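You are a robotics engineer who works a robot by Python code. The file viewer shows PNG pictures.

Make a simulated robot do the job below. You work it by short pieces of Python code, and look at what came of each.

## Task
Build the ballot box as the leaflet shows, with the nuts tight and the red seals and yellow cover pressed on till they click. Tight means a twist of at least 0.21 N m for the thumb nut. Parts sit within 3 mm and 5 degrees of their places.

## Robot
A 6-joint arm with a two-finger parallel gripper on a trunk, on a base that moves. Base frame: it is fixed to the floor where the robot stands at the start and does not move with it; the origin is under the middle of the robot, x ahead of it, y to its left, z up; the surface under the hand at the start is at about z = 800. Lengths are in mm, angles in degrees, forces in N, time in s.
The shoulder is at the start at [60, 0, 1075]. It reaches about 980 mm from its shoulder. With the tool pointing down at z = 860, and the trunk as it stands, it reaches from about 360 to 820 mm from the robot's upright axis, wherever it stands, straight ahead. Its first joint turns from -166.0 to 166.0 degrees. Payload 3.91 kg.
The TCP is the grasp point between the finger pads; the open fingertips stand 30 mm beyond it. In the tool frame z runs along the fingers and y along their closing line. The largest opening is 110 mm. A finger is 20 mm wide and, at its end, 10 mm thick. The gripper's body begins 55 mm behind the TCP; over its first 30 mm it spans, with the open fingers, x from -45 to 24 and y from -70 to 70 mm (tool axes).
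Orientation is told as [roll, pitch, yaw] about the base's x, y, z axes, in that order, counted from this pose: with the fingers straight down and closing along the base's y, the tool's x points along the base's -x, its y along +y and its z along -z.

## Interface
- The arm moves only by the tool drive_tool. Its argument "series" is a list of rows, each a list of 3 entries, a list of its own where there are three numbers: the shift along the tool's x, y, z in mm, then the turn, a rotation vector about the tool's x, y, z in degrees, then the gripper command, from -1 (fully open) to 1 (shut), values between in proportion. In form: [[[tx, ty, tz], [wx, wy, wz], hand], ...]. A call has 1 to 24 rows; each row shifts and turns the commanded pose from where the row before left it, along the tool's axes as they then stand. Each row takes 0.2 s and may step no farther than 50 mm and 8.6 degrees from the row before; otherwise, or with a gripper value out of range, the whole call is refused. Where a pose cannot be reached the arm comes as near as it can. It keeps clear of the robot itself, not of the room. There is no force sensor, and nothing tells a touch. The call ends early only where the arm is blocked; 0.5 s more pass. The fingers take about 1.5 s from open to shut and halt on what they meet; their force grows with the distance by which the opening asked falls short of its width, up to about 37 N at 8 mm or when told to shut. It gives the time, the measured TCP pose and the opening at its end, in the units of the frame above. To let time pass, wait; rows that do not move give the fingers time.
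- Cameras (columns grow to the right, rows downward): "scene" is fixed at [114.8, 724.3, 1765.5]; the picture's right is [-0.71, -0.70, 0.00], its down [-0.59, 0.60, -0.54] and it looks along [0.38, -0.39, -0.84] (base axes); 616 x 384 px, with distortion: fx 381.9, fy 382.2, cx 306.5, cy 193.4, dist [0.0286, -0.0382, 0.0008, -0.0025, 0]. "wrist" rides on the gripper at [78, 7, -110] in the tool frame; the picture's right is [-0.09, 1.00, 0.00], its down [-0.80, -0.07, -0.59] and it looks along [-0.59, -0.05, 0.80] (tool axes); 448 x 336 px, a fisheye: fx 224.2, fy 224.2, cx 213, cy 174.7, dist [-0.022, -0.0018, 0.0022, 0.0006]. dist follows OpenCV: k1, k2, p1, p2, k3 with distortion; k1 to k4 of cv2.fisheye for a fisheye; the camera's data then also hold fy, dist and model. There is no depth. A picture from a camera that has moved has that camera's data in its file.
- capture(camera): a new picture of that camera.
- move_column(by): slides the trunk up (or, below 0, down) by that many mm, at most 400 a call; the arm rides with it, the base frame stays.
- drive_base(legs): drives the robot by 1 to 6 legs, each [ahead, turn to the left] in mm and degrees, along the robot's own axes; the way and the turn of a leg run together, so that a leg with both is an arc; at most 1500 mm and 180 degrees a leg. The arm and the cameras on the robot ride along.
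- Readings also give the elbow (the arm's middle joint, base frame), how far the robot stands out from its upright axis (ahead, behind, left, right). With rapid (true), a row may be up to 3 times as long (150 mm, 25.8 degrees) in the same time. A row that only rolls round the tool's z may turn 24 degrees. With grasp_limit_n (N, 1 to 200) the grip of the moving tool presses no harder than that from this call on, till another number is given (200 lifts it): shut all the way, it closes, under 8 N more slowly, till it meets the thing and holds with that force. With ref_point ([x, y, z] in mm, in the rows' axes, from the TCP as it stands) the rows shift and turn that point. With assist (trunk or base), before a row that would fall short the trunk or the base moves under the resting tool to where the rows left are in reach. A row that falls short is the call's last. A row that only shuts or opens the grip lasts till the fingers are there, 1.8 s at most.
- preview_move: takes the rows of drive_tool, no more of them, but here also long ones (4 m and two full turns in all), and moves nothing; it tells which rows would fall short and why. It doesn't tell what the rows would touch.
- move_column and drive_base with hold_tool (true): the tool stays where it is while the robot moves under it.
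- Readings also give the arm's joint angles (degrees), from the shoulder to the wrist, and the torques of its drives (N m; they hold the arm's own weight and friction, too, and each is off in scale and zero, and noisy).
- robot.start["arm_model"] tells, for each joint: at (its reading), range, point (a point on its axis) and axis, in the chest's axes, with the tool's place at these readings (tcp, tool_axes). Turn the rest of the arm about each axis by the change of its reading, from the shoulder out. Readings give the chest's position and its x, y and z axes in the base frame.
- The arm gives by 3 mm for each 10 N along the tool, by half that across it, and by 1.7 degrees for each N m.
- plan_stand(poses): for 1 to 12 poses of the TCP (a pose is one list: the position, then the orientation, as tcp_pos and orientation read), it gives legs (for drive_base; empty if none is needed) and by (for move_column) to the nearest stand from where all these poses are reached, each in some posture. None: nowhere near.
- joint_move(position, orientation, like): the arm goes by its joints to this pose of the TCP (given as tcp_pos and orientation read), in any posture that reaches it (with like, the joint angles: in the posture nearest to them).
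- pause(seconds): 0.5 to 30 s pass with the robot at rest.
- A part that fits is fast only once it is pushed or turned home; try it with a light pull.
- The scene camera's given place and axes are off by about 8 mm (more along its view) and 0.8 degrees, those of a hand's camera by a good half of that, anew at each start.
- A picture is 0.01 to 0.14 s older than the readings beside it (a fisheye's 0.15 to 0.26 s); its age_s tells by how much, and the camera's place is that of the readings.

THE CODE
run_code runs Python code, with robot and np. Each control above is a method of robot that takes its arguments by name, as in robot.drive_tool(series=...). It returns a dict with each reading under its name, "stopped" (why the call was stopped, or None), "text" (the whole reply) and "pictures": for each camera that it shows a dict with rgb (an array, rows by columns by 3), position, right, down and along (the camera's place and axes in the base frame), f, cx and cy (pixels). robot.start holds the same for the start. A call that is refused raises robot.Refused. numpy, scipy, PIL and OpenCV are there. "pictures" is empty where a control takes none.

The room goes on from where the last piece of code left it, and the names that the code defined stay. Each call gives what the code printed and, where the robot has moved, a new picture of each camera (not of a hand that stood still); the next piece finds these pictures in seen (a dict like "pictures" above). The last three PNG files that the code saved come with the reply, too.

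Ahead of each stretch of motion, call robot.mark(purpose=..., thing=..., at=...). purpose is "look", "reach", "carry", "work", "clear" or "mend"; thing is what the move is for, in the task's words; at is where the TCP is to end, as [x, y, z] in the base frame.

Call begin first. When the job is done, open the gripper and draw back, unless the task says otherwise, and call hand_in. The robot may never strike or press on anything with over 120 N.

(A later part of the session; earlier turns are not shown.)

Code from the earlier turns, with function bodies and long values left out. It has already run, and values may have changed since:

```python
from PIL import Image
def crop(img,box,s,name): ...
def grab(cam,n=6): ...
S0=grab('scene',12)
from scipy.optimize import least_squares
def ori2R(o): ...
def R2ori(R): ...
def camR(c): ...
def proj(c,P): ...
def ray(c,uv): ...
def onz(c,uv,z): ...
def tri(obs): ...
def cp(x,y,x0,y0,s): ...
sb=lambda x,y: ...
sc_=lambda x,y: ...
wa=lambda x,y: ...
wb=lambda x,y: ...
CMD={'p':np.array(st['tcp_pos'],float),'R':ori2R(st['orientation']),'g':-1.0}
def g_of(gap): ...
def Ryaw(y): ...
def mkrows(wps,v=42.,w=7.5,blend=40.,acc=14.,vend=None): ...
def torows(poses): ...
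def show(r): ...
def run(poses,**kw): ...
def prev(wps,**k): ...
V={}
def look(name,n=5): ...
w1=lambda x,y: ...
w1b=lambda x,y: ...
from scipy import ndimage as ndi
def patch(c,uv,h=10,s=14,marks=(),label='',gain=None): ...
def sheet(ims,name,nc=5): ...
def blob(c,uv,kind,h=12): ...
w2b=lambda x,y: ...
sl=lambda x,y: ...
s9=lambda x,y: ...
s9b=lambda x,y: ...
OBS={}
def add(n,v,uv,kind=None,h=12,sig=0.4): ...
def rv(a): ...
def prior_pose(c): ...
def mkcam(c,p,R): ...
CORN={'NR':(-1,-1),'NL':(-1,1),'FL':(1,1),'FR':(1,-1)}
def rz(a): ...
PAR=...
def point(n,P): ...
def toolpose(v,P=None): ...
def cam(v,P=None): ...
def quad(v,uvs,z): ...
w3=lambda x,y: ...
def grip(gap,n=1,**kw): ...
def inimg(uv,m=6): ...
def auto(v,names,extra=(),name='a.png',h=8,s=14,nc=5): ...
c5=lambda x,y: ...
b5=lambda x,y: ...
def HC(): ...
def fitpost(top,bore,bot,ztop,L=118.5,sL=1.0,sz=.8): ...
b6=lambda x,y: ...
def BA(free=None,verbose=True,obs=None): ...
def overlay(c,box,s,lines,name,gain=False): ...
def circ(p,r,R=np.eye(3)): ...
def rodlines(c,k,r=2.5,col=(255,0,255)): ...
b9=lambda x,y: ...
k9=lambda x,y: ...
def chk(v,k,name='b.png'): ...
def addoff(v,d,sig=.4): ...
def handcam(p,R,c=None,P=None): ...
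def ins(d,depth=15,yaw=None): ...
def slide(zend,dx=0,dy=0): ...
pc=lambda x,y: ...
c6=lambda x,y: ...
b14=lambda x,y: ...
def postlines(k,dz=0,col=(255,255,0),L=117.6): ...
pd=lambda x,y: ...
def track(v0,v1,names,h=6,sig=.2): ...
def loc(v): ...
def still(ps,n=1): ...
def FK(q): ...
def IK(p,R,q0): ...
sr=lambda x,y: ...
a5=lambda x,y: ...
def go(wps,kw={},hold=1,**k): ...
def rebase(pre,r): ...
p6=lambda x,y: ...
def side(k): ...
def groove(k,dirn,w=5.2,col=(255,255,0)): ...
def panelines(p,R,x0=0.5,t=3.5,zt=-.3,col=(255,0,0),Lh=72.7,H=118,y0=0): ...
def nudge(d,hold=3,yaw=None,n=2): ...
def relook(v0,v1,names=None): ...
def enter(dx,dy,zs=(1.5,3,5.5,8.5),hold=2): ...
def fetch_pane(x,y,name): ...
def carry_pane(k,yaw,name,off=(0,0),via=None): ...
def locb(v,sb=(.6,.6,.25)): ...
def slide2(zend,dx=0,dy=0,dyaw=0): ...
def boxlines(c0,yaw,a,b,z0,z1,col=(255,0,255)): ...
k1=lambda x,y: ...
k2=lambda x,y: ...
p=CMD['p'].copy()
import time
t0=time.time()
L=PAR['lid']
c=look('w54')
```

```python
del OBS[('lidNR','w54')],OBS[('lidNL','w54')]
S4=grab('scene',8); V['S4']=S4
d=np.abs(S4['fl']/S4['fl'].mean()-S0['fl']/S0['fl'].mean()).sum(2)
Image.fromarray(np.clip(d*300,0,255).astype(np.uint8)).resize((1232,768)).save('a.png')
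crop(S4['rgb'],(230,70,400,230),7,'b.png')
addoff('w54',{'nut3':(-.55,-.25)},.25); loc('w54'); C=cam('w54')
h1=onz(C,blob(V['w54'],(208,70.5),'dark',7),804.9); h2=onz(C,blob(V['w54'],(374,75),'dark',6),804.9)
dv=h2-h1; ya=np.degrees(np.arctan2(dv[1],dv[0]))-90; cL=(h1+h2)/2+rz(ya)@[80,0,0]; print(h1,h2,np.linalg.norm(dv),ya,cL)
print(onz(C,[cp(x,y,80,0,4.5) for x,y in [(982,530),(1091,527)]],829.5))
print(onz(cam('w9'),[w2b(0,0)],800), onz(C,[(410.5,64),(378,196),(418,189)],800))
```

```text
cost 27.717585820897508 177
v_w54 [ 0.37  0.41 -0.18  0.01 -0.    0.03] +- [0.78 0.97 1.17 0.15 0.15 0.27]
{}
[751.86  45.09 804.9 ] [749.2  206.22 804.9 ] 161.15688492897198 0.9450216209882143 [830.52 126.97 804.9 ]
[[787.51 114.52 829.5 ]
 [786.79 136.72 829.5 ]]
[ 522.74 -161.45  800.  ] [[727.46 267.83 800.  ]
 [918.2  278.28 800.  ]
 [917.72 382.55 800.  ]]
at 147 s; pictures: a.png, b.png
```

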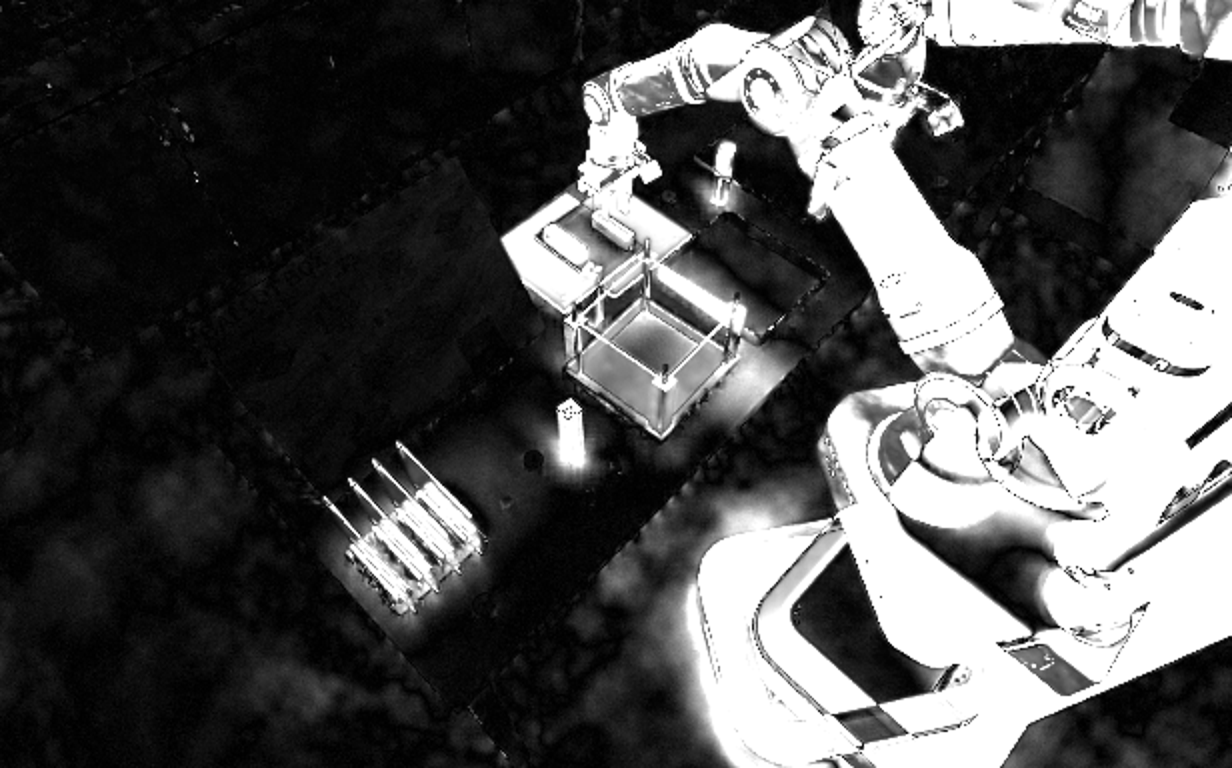

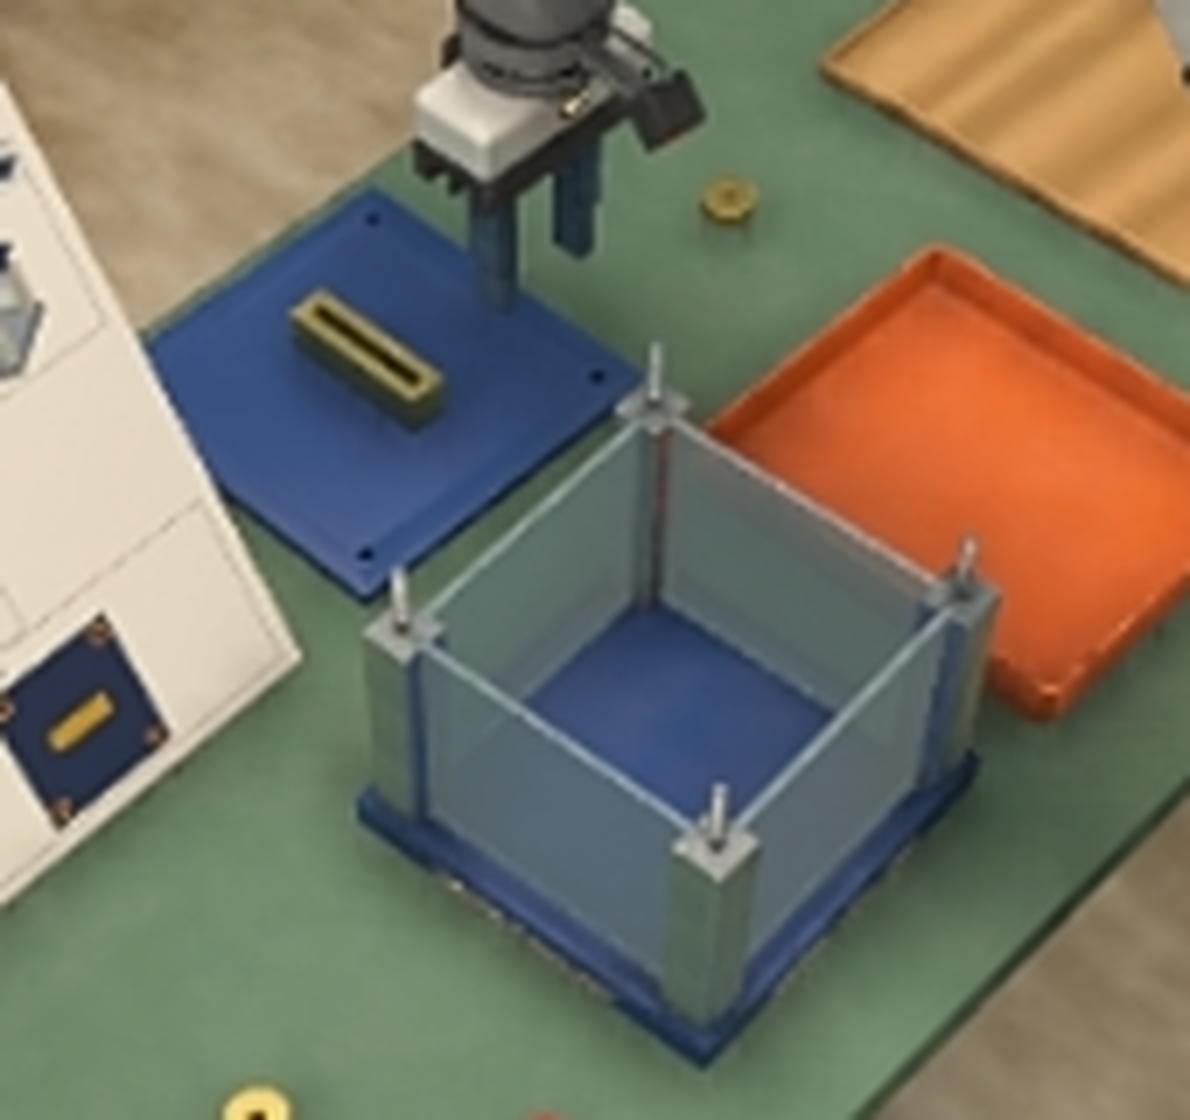

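```python
robot.mark(purpose='reach',thing='lid',at=[830,126,839])
go([((829.4,125.5,880),.9,42),((829.4,125.5,868),.9,42)],blend=8,acc=12,v=35,hold=2)
c=look('w55'); c['vs']=np.array([1.5,1.5,1.5,.15,.15,.3]); crop(c['rgb'],(80,0,360,200),4.5,'b.png')
```

```text
t 148.3 tcp [829.5, 127.4, 864.3] [0.2, 0.3, 1.1] gap 41.9 err [ 0.1  1.9 -3.7] [0.19 0.3  0.2 ] stop None 
   q [55.1, 58.5, 0.0, 66.7, 0.2, 55.1, -0.5] tq [0.4, -27.67, -0.16, -8.46, 0.06, -0.02, 0.02]
w55 cam in tool [  77.28    6.15 -109.18]
at 148 s; pictures: scene, wrist, b.png
```

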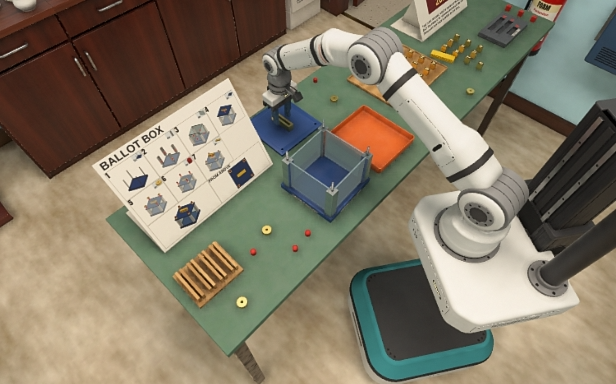

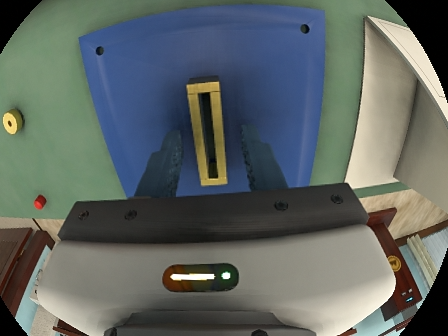

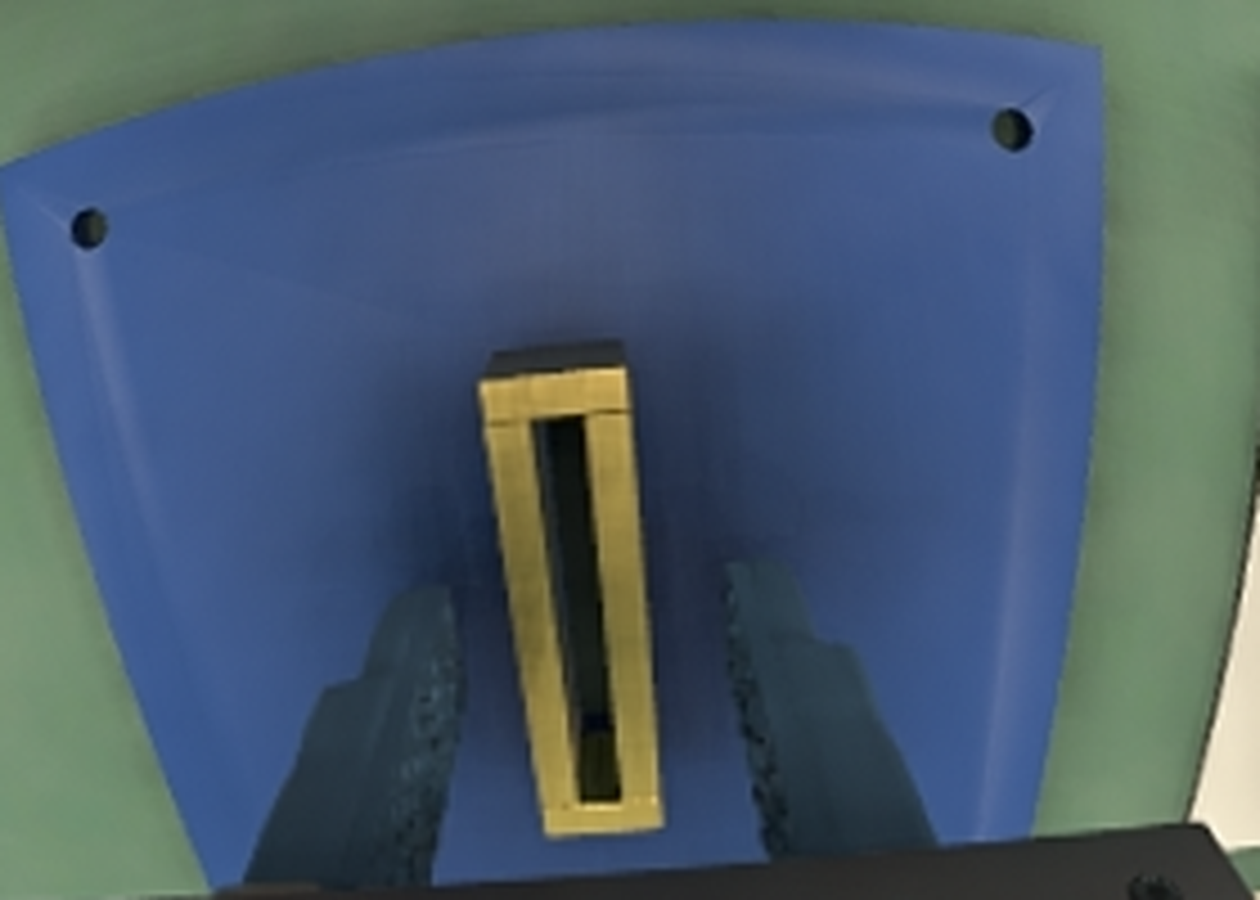

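```python
def holeblob(c,uv,h=8):
    x0=int(round(uv[0]))-h;y0=int(round(uv[1]))-h; a=c['fl'][y0:y0+2*h+1,x0:x0+2*h+1]; b=a[...,2]-a[...,1]*.9
    bg=np.median(np.r_[b[0],b[-1],b[:,0],b[:,-1]]); w=np.clip(((bg-b)/bg-.3)/.4,0,1); lab,n=ndi.label(w>0); w=w*(lab==lab[h,h]); cy,cx=ndi.center_of_mass(w); return np.array([cx+x0,cy+y0]),2*np.sqrt(w.sum()/np.pi)
def fitlid(hR,hL,col,z0,tilt=.3):
    c=HC()
    def pts(x):
        R=rv(x[3:6]); a,b,h=x[6:9]
        return x[:3]+np.array([[80,-80,0],[80,80,0],[a,-b,-h],[a,b,-h],[-a,b,-h],[-a,-b,-h]])@R.T
    U=np.array([hR,hL]+list(col)); sg=np.array([.12,.12]+[.3]*len(col))[:,None]; n=len(U)
    f=lambda x:np.r_[((proj(c,pts(x)[:n])-U)/sg).ravel(),(x[2]-z0)/3,(x[3:5])/tilt,(x[6:9]-COL)/COLS]
    s=least_squares(f,[0,0,z0,0,0,0,*COL]); print('lid in tool',s.x,'res',(proj(c,pts(s.x)[:n])-U).ravel()); return s.x
COL=np.array([43,11,25.]);COLS=np.array([1,1,1.5])
k45=lambda x,y:cp(x,y,80,0,4.5); c=V['w55']
hR,d1=holeblob(c,k45(89,228)); hL,d2=holeblob(c,k45(1012,130)); print(hR,hL,d1,d2)
lx=fitlid(hR,hL,[k45(478,379),k45(628,365),k45(665,828),k45(545,838)],60)
```

```text
[99.69 50.27] [304.16  28.36] 7.765662592251588 8.82726906609795
lid in tool [-1.16 -1.93 60.1   0.17 -0.09  0.12 43.3  11.16 24.84] res [ 0.01 -0.01  0.01  0.01 -0.25  0.17  0.05 -0.13 -0.14  0.11  0.27 -0.15]
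at 148 s; pictures: none, as the robot has not moved
```

```python
go([(CMD['p']+[1.1,-1.9,-26.8],.8,40)],v=14,acc=8,hold=0)
grip(0,grasp_limit_n=200)
c=look('w56'); crop(c['rgb'],(60,0,360,200),4.2,'b.png')
```

```text
t 149.5 tcp [830.4, 126.4, 839.0] [0.3, 0.3, 1.1] gap 40.8 err [-0.1  2.8 -2.2] [0.29 0.3  0.3 ] stop None 
   q [55.2, 60.8, 0.0, 66.3, 0.2, 53.2, -0.7] tq [0.02, -27.76, 0.07, -8.46, -0.02, 0.03, 0.04]
t 150.3 tcp [830.5, 126.5, 838.7] [0.0, 0.4, 1.2] gap 21.5 err [ 0.   2.9 -2.5] [-0.01  0.4   0.4 ] stop None 
   q [55.2, 60.9, 0.0, 66.2, 0.2, 53.2, -0.7] tq [-0.03, -27.78, 0.05, -8.46, -0.02, 0.09, 0.01]
w56 cam in tool [  78.06    5.82 -109.66]
at 150 s; pictures: scene, wrist, b.png
```

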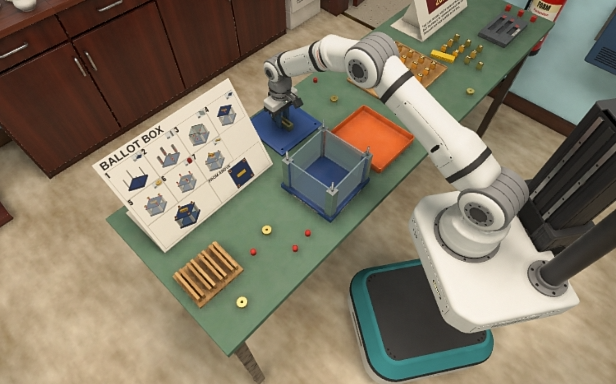

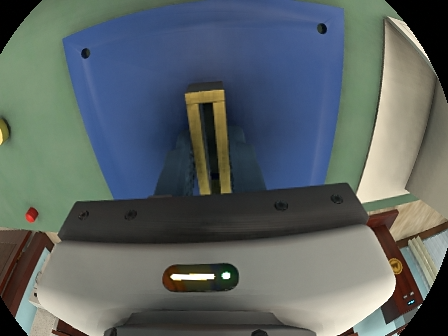

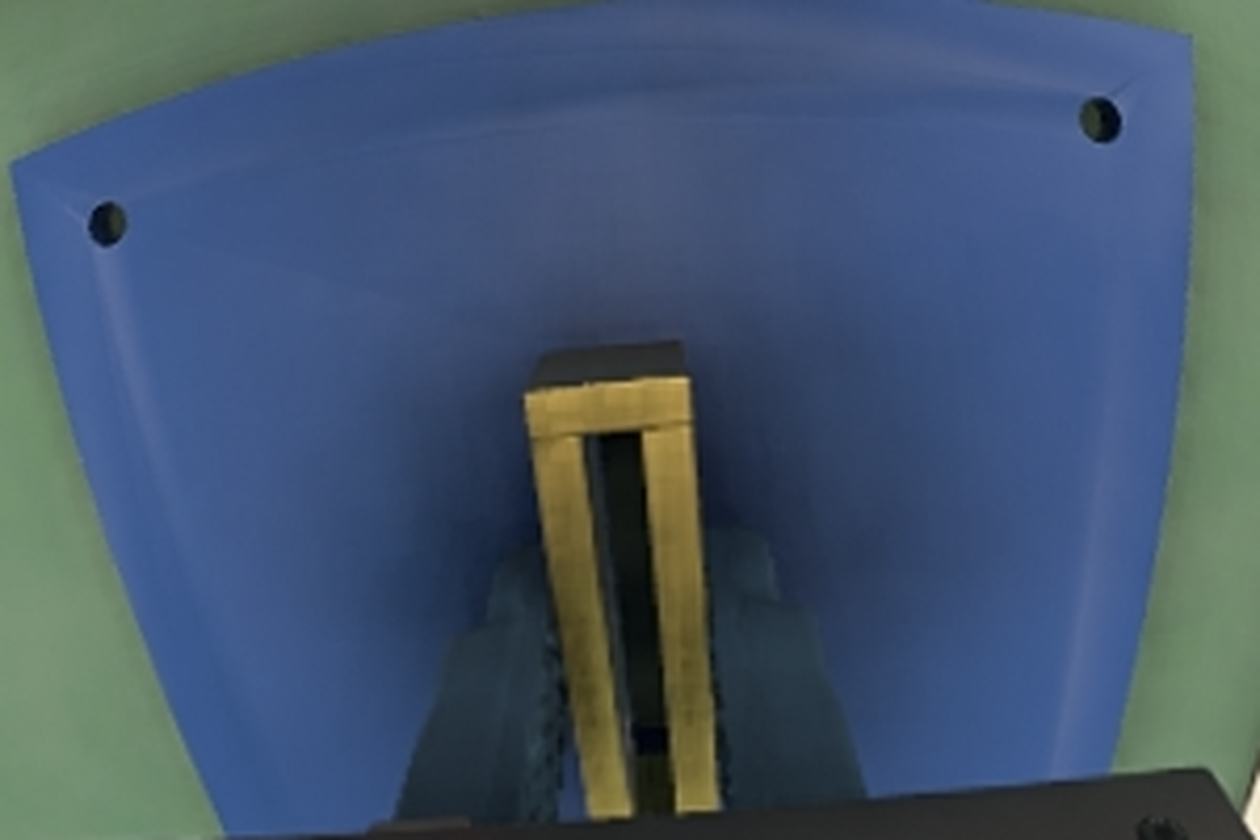

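```python
k42=lambda x,y:cp(x,y,60,0,4.2); c=V['w56']; COL=np.array([43.2,11.1,24.9]);COLS=np.array([.3,.2,.5])
hR,d1=holeblob(c,k42(108,223)); hL,d2=holeblob(c,k42(1101,120)); print(d1,d2)
lx=fitlid(hR,hL,[k42(524,393),k42(691,377)],33.5)
B=PAR['base']; yaw=B[2]+lx[5]; T=np.r_[B[:2],0]-Ryaw(yaw)@lx[:3]; print(T,yaw)
robot.mark(purpose='carry',thing='lid',at=[T[0],T[1],972])
p=CMD['p'].copy()
ps=mkrows([((p[0],p[1],900),None),((p[0]-30,p[1],1048),None),((640,160,1050),yaw),((T[0],T[1]-.7,1050),yaw),((T[0],T[1]-.7,1030),yaw)],blend=30,v=36,acc=9)
ps+=[(np.array([T[0],T[1]-.7,z]),Ryaw(yaw),1.) for z in (1025,1020.5,1017.5,1016,1016,1016)]
run(ps)
c=look('w57'); c['vs']=np.array([1.5,1.5,1.5,.15,.15,.3]); crop(c['rgb'],(0,0,448,200),3,'b.png')
auto('w57',['seal2','seal3','nut1','nut2'],['nut3'])
```

```text
8.73055187672839 9.860157100515853
lid in tool [-0.13  0.17 34.17  0.28  0.08  0.16 42.95 11.02 25.  ] res [ 0.02  0.02  0.02  0.01 -0.12 -0.02 -0.03 -0.11]
[552.92 203.04  34.17] 4.6867890124699345
t 155.0 tcp [553.5, 202.3, 1015.0] [-0.1, 0.3, 4.6] gap 21.5 err [ 0.58 -0.04 -1.  ] [-0.12  0.29 -0.09] stop None 
   q [44.1, 13.4, 0.0, 121.7, -0.1, 45.1, 7.1] tq [-0.14, -15.26, -0.4, -8.75, -0.04, 0.11, 0.03]
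w57 cam in tool [  77.31    6.09 -108.81]
nut1 out
at 155 s; pictures: scene, wrist, b.png, a.png
```

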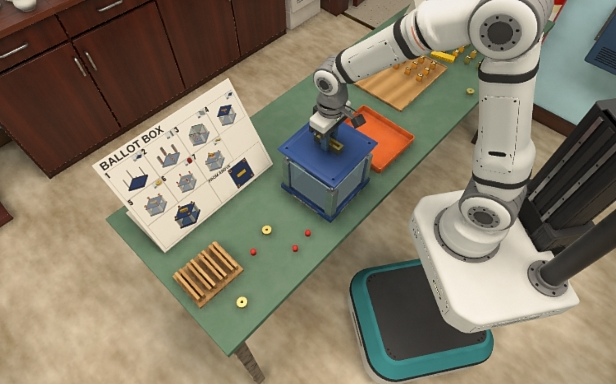

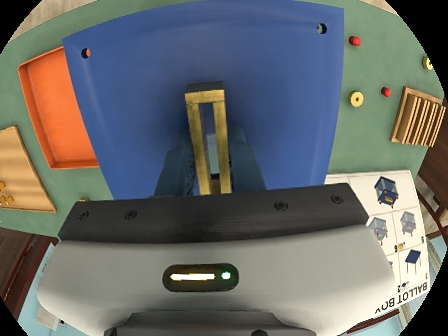

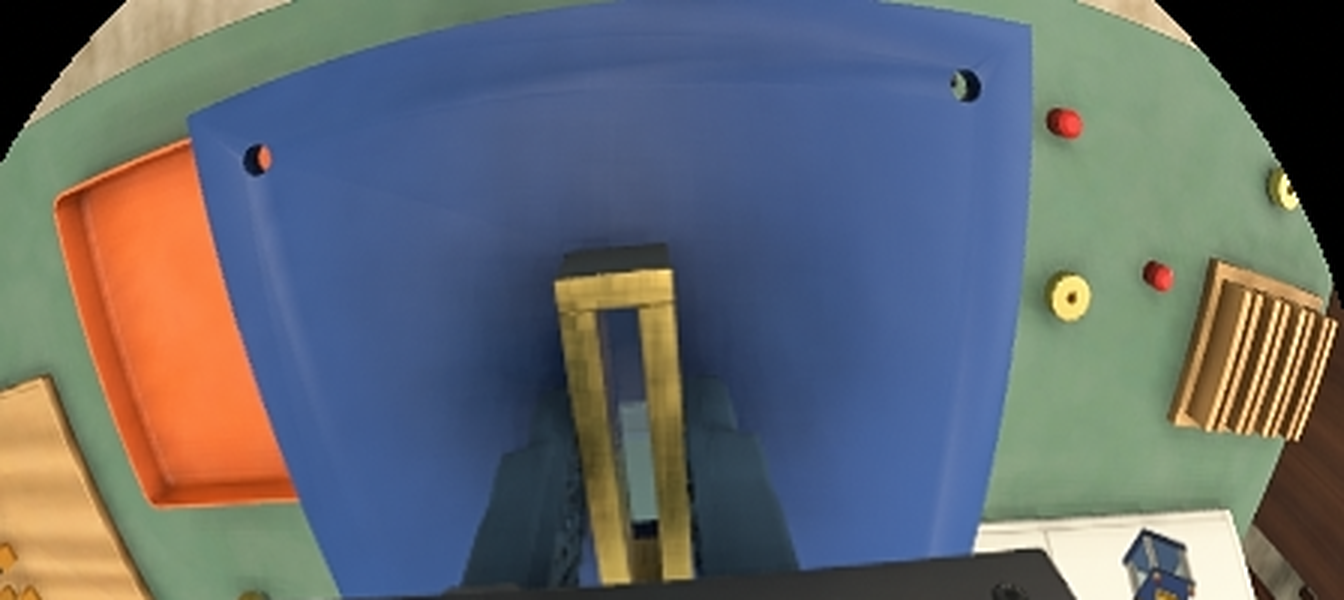

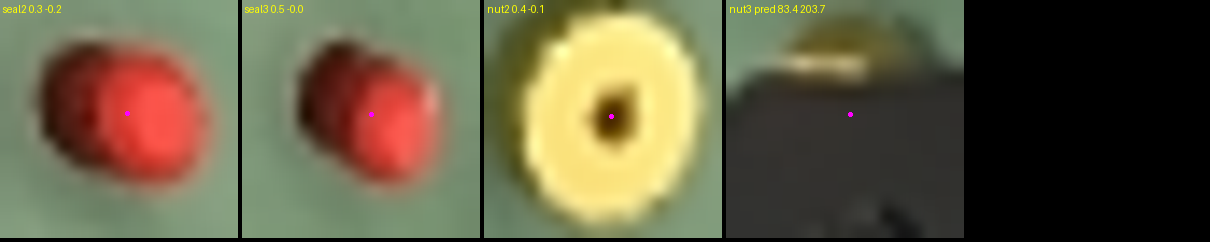

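```python
def planepatch(v,P,half=14,n=29,C=None):
    C=C or cam(v); g=np.linspace(-half,half,n); X,Y=np.meshgrid(g,g); Q=np.c_[X.ravel()+P[0],Y.ravel()+P[1],np.full(X.size,P[2])]; uv=proj(C,Q)
    w=np.exp(-(X**2+Y**2)/(2*(half/2.2)**2)).ravel(); return uv,w
def smp(v,uv):
    g=V[v]['fl']; return np.stack([ndi.map_coordinates(g[...,k],[uv[:,1],uv[:,0]],order=3,mode='nearest') for k in range(3)],-1)
def transfer(v0,P,v1,half=14):
    u0,w=planepatch(v0,P,half); T=smp(v0,u0); u1,_=planepatch(v1,P,half)
    s=least_squares(lambda x:((smp(v1,u1+x[:2])*x[2]-T)*w[:,None]).ravel(),[0,0,1],x_scale=[1,1,.1],diff_step=None,jac='3-point')
    return proj(cam(v1),P)[0]+s.x[:2],s.x[:2],np.sqrt(2*s.cost/ (w**2).sum()/3)
for n,uv,z in [('trNR',w2b(57,203),824),('trFR',w2b(156,501),824),('wdNL',w2b(47,379),808),('rackNR',w2b(1215,261),806)]:
    P=onz(cam('w57'),uv,z)
    for it in range(2):
        ob=[(cam('w53'),proj(cam('w53'),P)[0])]; out={}
        for v in ['w32','w37','w17','w1']:
            if n=='rackNR' and v in('w17','w1'): continue
            if inimg(proj(cam(v),P)[0],8):
                u,d,e=transfer('w53',P,v); ob.append((cam(v),u)); out[v]=u
        P,res=tri(ob)
    print(n,P,res); PAR['p_'+n]=P
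    for v,u in out.items(): add(n,v,u,sig=.3)
    add(n,'w53',ob[0][1],sig=.2)
    u,d,e=transfer('w53',P,'w57'); add(n,'w57',u,sig=.25); print('   w57',d,e)
sheet([patch(V['w57'],OBS[(n,'w57')][0],10,12,[OBS[(n,'w57')][0]],n) for n in ['trNR','trFR','wdNL','rackNR']]+[patch(V['w57'],hL,10,12),patch(V['w57'],hR,10,12)],'a.png',3)
```

```text
trNR [ 467.15 -130.87  828.14] [array([-0.27,  0.2 ]), array([ 0.08, -0.09]), array([ 0.06, -0.28]), array([-0.04,  0.06]), array([0.19, 0.06])]
   w57 [-0.54  0.02] 6.778996903138383
trFR [ 676.2  -122.8   826.59] [array([-0.1 ,  0.02]), array([ 0.01, -0.22]), array([ 0.04, -0.08]), array([-0.17, -0.02]), array([0.24, 0.27])]
   w57 [-0.37  0.12] 5.622957295008992
wdNL [ 582.82 -215.97  805.22] [array([-0.09,  0.11]), array([-0.13, -0.26]), array([0.09, 0.04]), array([-0.17,  0.1 ]), array([0.31, 0.01])]
   w57 [-0.38 -0.02] 13.503454067534067
rackNR [514.66 564.24 806.35] [array([ 0.14, -0.02]), array([-0.09, -0.07]), array([-0.07,  0.07])]
   w57 [ 0.37 -0.23] 9.308583344790943
at 155 s; pictures: a.png
```

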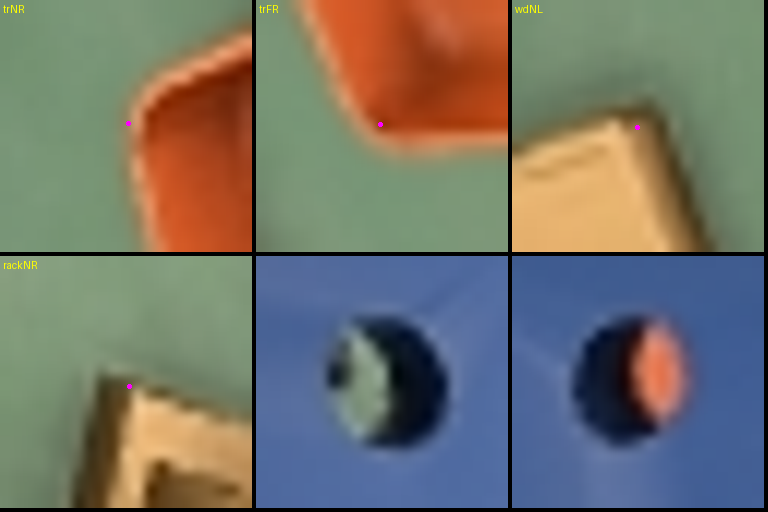

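```python
def lidchk(v):
    p_,R_=toolpose(v); print('tool',p_,R2ori(R_),'cmd',CMD['p']); D=[]
    for k,s in CORN.items():
        h=p_+R_@(lx[:3]+rv(lx[3:6])@np.array([-80*s[0],80*s[1],6])); d=point(k+'top',PAR)-h; D.append(d); print(k,d)
    D=np.array(D); S=np.array([rz(PAR['base'][2])@[80*s[0],80*s[1],0] for s in CORN.values()]); dy=np.degrees(np.mean(S[:,0]*D[:,1]-S[:,1]*D[:,0])/12800); print('mean',D.mean(0),'dyaw',dy); return D.mean(0),dy
loc('w57'); print('hole px now',holeblob(V['w57'],hL)[0],hL,holeblob(V['w57'],hR)[0],hR); d,dy=lidchk('w57')
```

```text
cost 28.355719041116735 195
v_w57 [ 0.43  0.12 -1.09 -0.   -0.03 -0.01] +- [0.47 0.71 0.29 0.08 0.12 0.04]
{}
hole px now [321.12  28.24] [321.2   28.14] [85.89 52.7 ] [85.55 52.66]
tool [ 554.    202.11 1013.86] [-0.08  0.17  4.61] cmd [ 552.92  202.34 1016.  ]
NR [-0.8   0.94 -5.78]
NL [-1.01  0.89 -4.77]
FL [-1.14  1.11 -4.09]
FR [-0.92  1.15 -5.1 ]
mean [-0.97  1.02 -4.94] dyaw 0.08005180891244659
at 155 s; pictures: none, as the robot has not moved
```

```python
nudge((-.7,1.0,-3),hold=2,yaw=.08)
p_,R_=relook('w57','w58'); d,dy=lidchk('w58')
sheet([patch(V['w58'],hL,10,16),patch(V['w58'],hR,10,16)],'a.png',2)
```

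```text
t 155.9 tcp [553.2, 203.3, 1011.1] [-0.1, 0.2, 4.6] gap 21.5 err [ 0.98 -0.04 -1.9 ] [-0.12  0.19 -0.17] stop None 
   q [44.0, 13.5, 0.0, 122.1, -0.1, 44.6, 7.3] tq [0.01, -14.8, -0.16, -8.75, 0.07, 0.14, 0.0]
w58 cam in tool [  77.25    7.1  -109.64]
seal2 [0.14 0.23]; seal3 [0.31 0.21]; nut2 [0.19 0.32]; trNR [0.15 0.57]; trFR [0.32 0.62]; wdNL [0.31 0.68]; rackNR [0.17 0.12]; 
cost 29.157889324317544 201
v_w58 [-0.54 -0.18 -0.33 -0.03  0.05 -0.1 ] +- [0.43 0.62 0.24 0.07 0.11 0.03]
{}
tool [ 552.55  203.16 1011.26] [-0.12  0.2   4.57] cmd [ 552.22  203.34 1013.  ]
tool [ 552.55  203.16 1011.26] [-0.12  0.2   4.57] cmd [ 552.22  203.34 1013.  ]
NR [ 0.73 -0.13 -3.28]
NL [ 0.41 -0.18 -2.17]
FL [ 0.28  0.14 -1.4 ]
FR [ 0.6   0.19 -2.51]
mean [ 0.51  0.01 -2.34] dyaw 0.11613542971242598
at 156 s; pictures: scene, wrist, a.png
```

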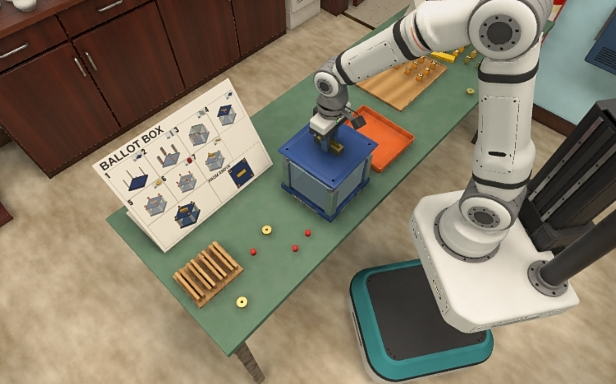

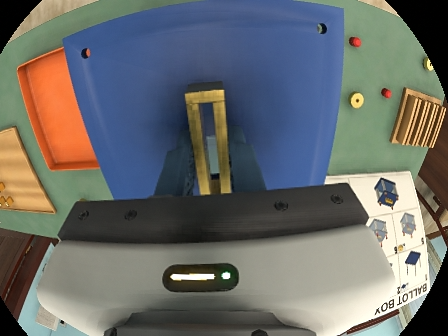

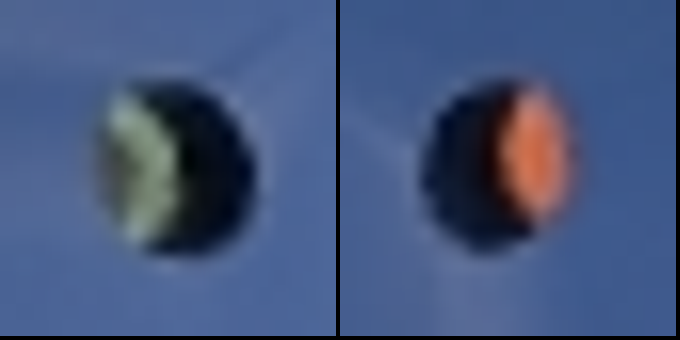

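```python
enter(.4,0,zs=(1,2.5,4.5,7))
c=look('w59',3); sheet([patch(V['w59'],hL,10,16),patch(V['w59'],hR,10,16)],'a.png',2)
```

```text
t 157.2 tcp [553.0, 205.2, 1003.1] [-0.1, 0.3, 4.6] gap 21.5 err [ 0.38  1.86 -2.9 ] [-0.12  0.29 -0.17] stop None 
   q [43.8, 14.4, 0.0, 122.3, -0.1, 43.6, 7.4] tq [0.03, -15.64, 0.12, -8.85, -0.07, -0.01, 0.08]
w59 cam in tool [  77.81    4.92 -109.4 ]
at 157 s; pictures: scene, wrist, a.png
```

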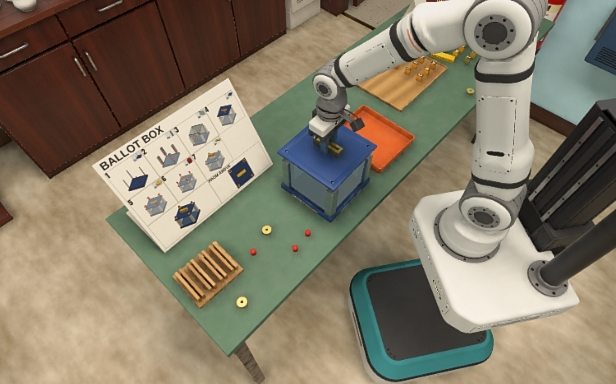

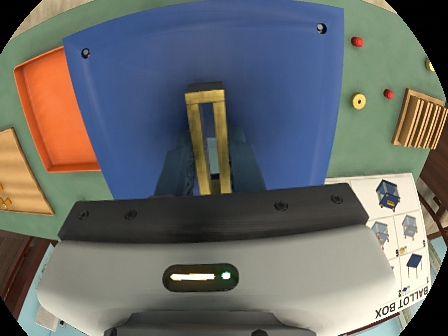

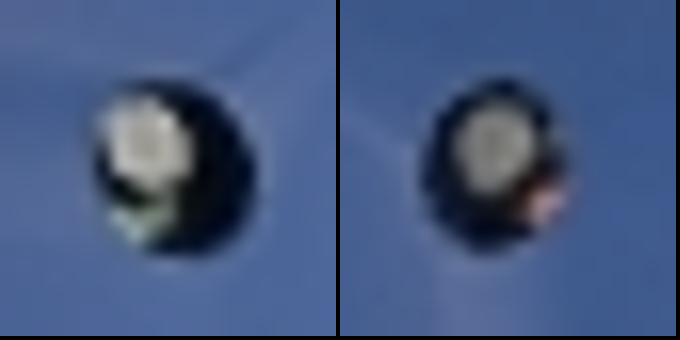

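```python
p=CMD['p']+[-.6,-.5,0]
run([(np.array([p[0],p[1],z]),CMD['R'],1.) for z in (1002,995,987,980,976,973.5,972.3,972.3)])
c=look('w60',3); crop(c['rgb'],(60,0,360,200),4.2,'b.png')
```

```text
t 158.9 tcp [551.7, 204.4, 974.4] [0.1, -0.5, 4.9] gap 21.6 err [-0.32  1.56  2.1 ] [ 0.14 -0.49  0.13] stop None 
   q [43.9, 17.3, 0.0, 124.3, -0.2, 37.9, 7.2] tq [0.27, -13.01, -0.11, -5.96, -0.05, 0.0, -0.09]
w60 cam in tool [  76.22    7.31 -109.16]
at 159 s; pictures: scene, wrist, b.png
```

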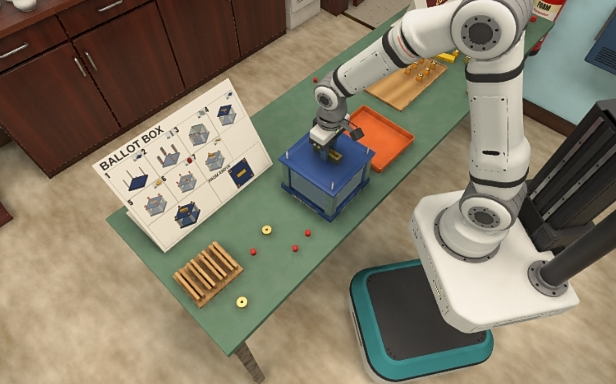

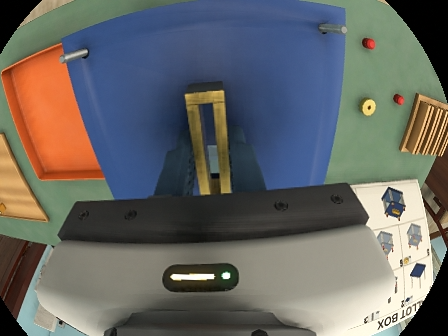

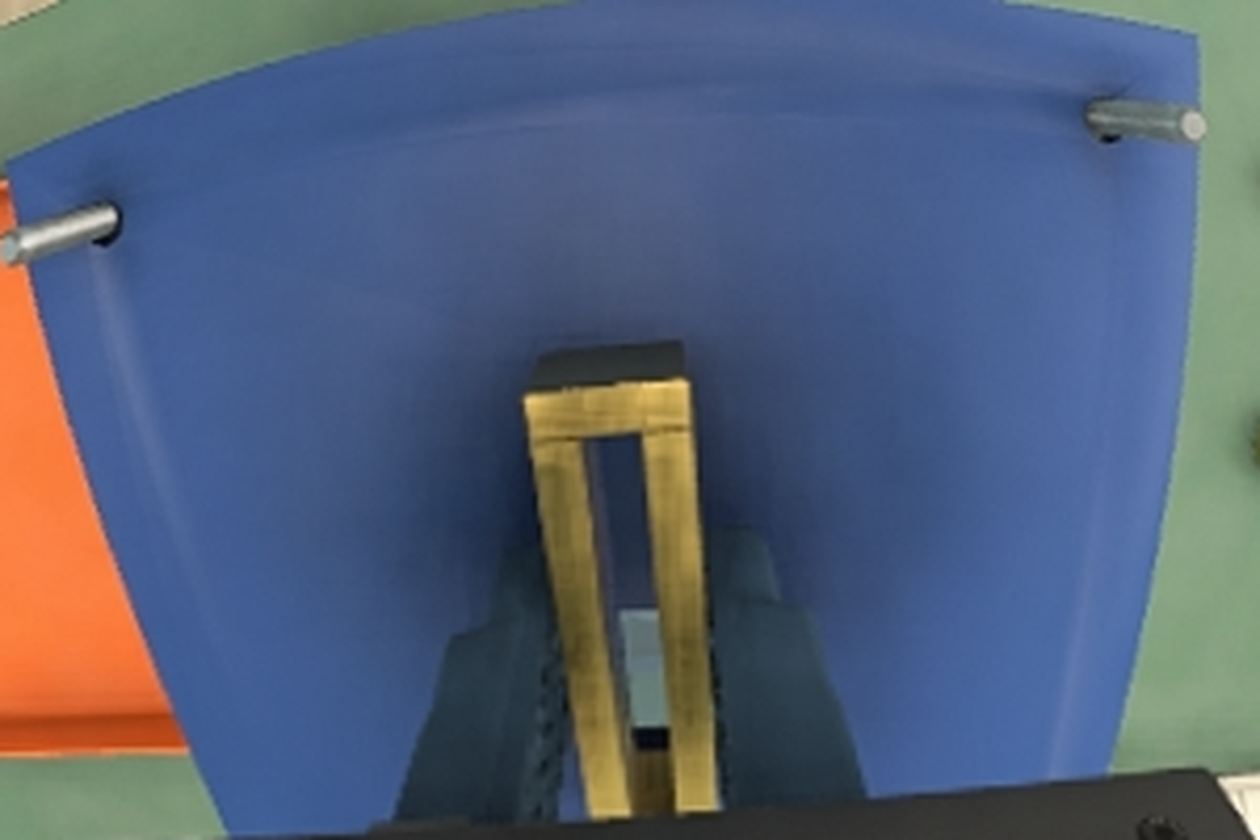

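```python
c=V['w60']; c['vs']=np.array([2,2,3,.4,.4,.3]); c['nocmd']=True
auto('w60',['seal2','seal3','nut2'],['NLtop','NRtop'])
def outline(v,P,r0=10,r1=17,ch=lambda a:a[:,0],C=None):
    C=C or cam(v); A=np.radians(np.arange(0,360,3)); rr=np.arange(r0,r1,.1); out=[]
    for a in A:
        g=ch(smp(v,proj(C,np.array(P)+np.c_[rr*np.cos(a),rr*np.sin(a),0*rr]))); d=-np.gradient(ndi.gaussian_filter1d(g,3)); out.append(rr[np.argmax(d)])
    out=np.array(out); F=lambda k:(out*np.exp(-1j*k*A)).mean()*2
    print(v,'r',out.mean().round(2),'off',np.round([F(1).real,-F(1).imag],2),'12:',abs(F(12)).round(2),'vertex at',(-np.degrees(np.angle(F(12)))/12%30).round(1),'others',[(k,abs(F(k)).round(2)) for k in (6,8,10,14,16)]); return out
for v in ['w2','w3']: outline(v,point('nut2',PAR))
outline('w28',point('nut1',PAR)); outline('w54',point('nut3',PAR))
add('nut4','w20',cp(504,64,0,0,4),'dark',4); PAR['p_nut4']=onz(cam('w20'),OBS[('nut4','w20')][0],PAR['zz'][1])[:2]; outline('w20',point('nut4',PAR)); print([point('nut%d'%i,PAR) for i in (1,2,3,4)])
crop(V['w54']['rgb'],(55,110,100,155),16,'b.png')
```

```text
w2 r 13.48 off [ 0.02 -0.19] 12: 0.13 vertex at 27.4 others [(6, np.float64(0.06)), (8, np.float64(0.04)), (10, np.float64(0.03)), (14, np.float64(0.04)), (16, np.float64(0.04))]
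w3 r 13.34 off [0.01 0.07] 12: 0.13 vertex at 26.5 others [(6, np.float64(0.04)), (8, np.float64(0.02)), (10, np.float64(0.04)), (14, np.float64(0.02)), (16, np.float64(0.02))]
w28 r 13.57 off [ 0.22 -0.21] 12: 0.22 vertex at 23.7 others [(6, np.float64(0.11)), (8, np.float64(0.18)), (10, np.float64(0.06)), (14, np.float64(0.02)), (16, np.float64(0.08))]
w54 r 13.62 off [-0.16  0.11] 12: 0.12 vertex at 13.8 others [(6, np.float64(0.08)), (8, np.float64(0.05)), (10, np.float64(0.08)), (14, np.float64(0.03)), (16, np.float64(0.04))]
w20 r 13.74 off [0.09 0.07] 12: 0.16 vertex at 21.9 others [(6, np.float64(0.02)), (8, np.float64(0.07)), (10, np.float64(0.03)), (14, np.float64(0.05)), (16, np.float64(0.02))]
[array([447.77, 624.52, 810.5 ]), array([558.75, 441.65, 810.5 ]), array([789.51, -93.22, 810.5 ]), array([ 459.16, -478.27,  810.5 ])]
at 159 s; pictures: a.png, b.png
```

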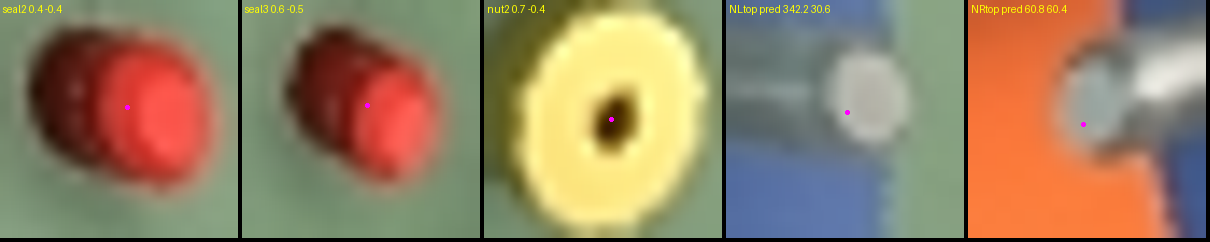

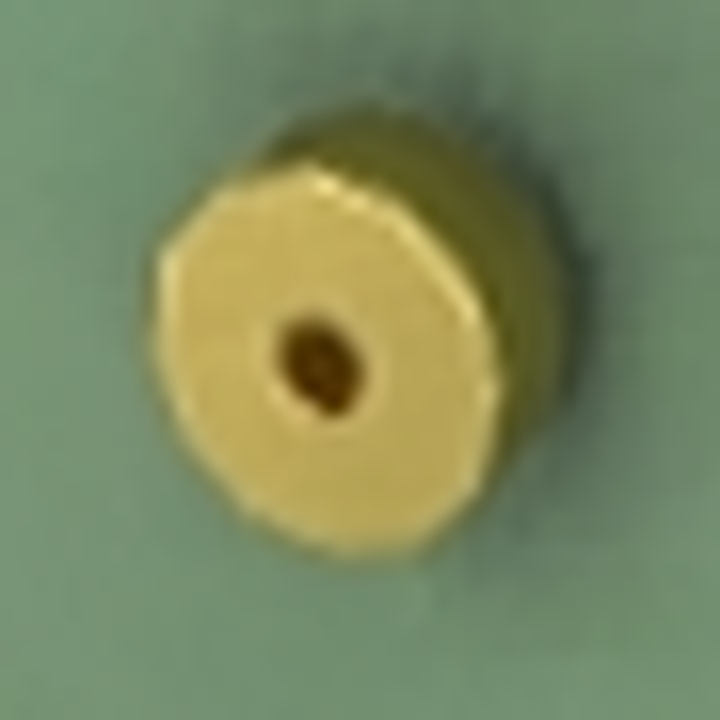

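```python
addoff('w60',{'NLtop':(1.5,-1.05),'NRtop':(.8,-1.4)},.2); p_,R_=locb('w60')
lx2=fitlid(k42(104,224),k42(1108,120),[k42(523,397),k42(690,379)],34); ZL=(p_+R_@lx2[:3])[2]; print('lid top',p_+R_@lx2[:3])
p=CMD['p'].copy()
robot.mark(purpose='clear',thing='lid',at=[p[0],p[1],1030])
grip(42)
N=point('nut2',PAR)
robot.mark(purpose='reach',thing='thumb nut',at=[N[0],N[1],831])
go([((p[0],p[1],1035),None,42),((N[0],N[1]-20,1020),85,46),((N[0],N[1]-.7,960),102,46),((N[0],N[1]-.7,866),102,46)],blend=30,acc=11,hold=3)
c=look('w61'); crop(c['rgb'],(150,70,280,190),8,'b.png')
```

```text
cost 28.466924342753007 208
v_w60 [ 0.75 -0.84 -0.18 -0.01  0.05 -0.08] +- [0.54 0.62 0.32 0.11 0.21 0.13]
base [552.98 203.32   4.5   79.94  79.99 813.45 968.75] +- [0.53 0.51 0.13 0.   0.   0.   0.  ]
{}
tool [553.4  203.65 973.86] [ 0.01 -0.49  4.82] cmd [552.02 202.84 972.3 ]
lid in tool [-0.07  0.37 31.68 -0.1   0.08  0.14 43.1  10.88 24.87] res [-0.    0.01 -0.01  0.   -0.13 -0.24  0.18  0.18]
lid top [553.71 204.05 942.18]
t 159.7 tcp [552.9, 204.5, 974.6] [0.0, 0.0, 4.8] gap 41.3 err [0.88 1.66 2.3 ] [0.   0.   0.03] stop None 
   q [44.0, 17.5, 0.0, 124.1, 0.0, 38.5, 6.9] tq [-0.01, -11.5, -0.22, -5.08, 0.05, -0.01, -0.02]
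t 164.4 tcp [557.2, 441.4, 865.0] [0.5, -0.2, 101.9] gap 45.7 err [-1.55  0.45 -1.  ] [ 0.09  0.53 -0.1 ] stop None 
   q [17.9, 40.1, 0.0, 105.9, 0.5, 34.5, -64.5] tq [-0.01, -21.74, 0.2, -6.5, -0.01, 0.13, 0.02]
w61 cam in tool [  78.66    5.56 -110.53]
at 164 s; pictures: scene, wrist, b.png
```

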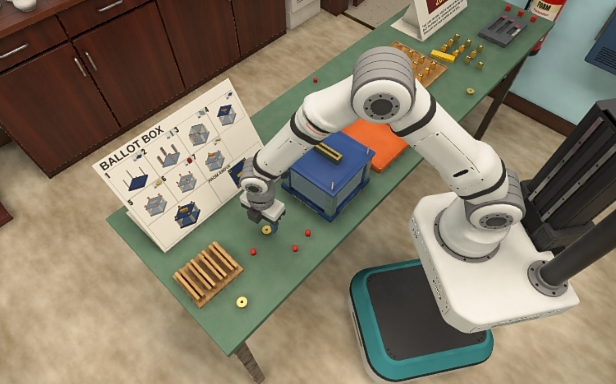

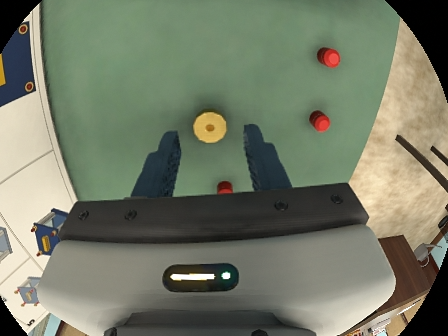

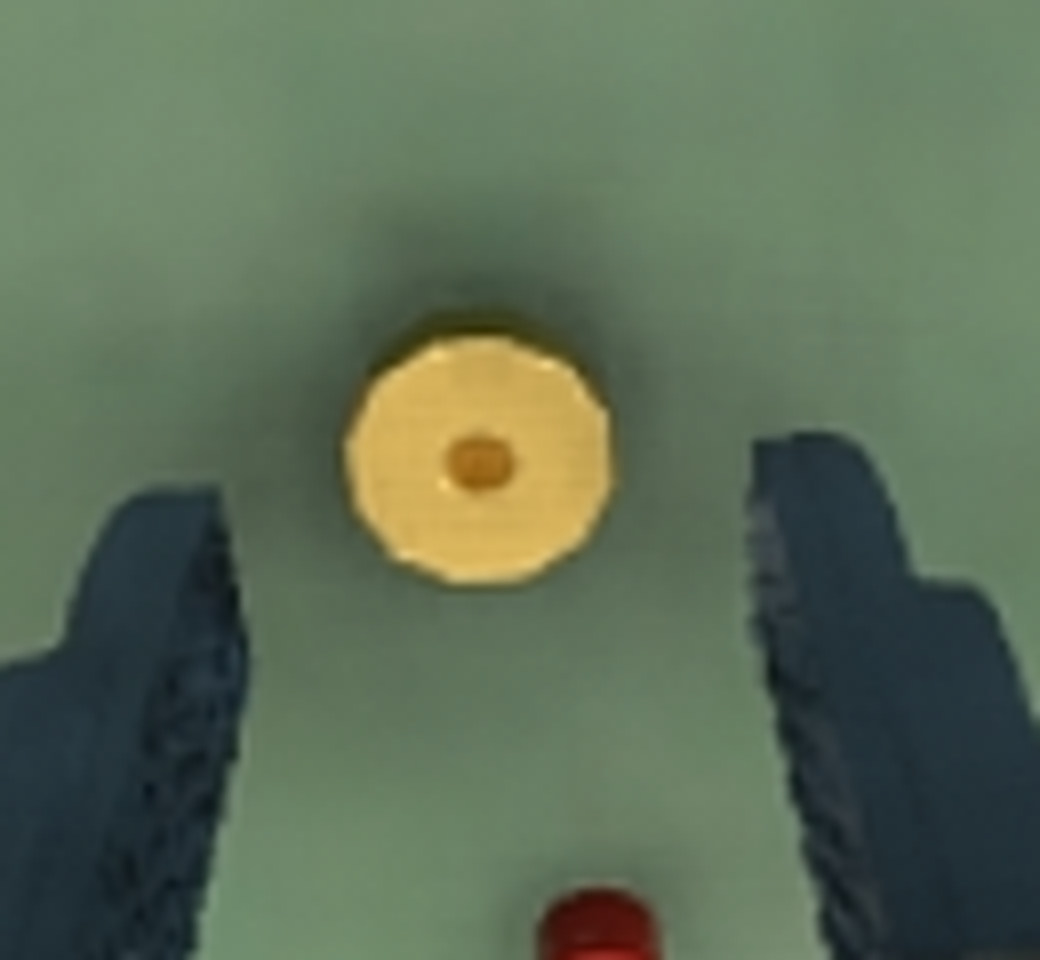

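```python
S5=grab('scene',12); V['S5']=S5
B=PAR['base']
print(onz(cam('w55'),[k45(0,170),k45(1102,46)],805.5)-np.r_[830,126,0])
overlay(cam('S5'),(275,115,385,225),11,boxlines(B,B[2],96,96,931.8,937.9,(255,255,0))+boxlines(B,B[2],43,11,937.9,962.8)+sum([[(circ(point(k+'top',PAR),2.5),(255,0,0))] for k in CORN],[]),'a.png')
crop(S5['rgb'],(275,115,385,225),11,'b.png')
```

```text
[[-94.85 -99.51 805.5 ]
 [-99.1   95.37 805.5 ]]
at 164 s; pictures: a.png, b.png
```

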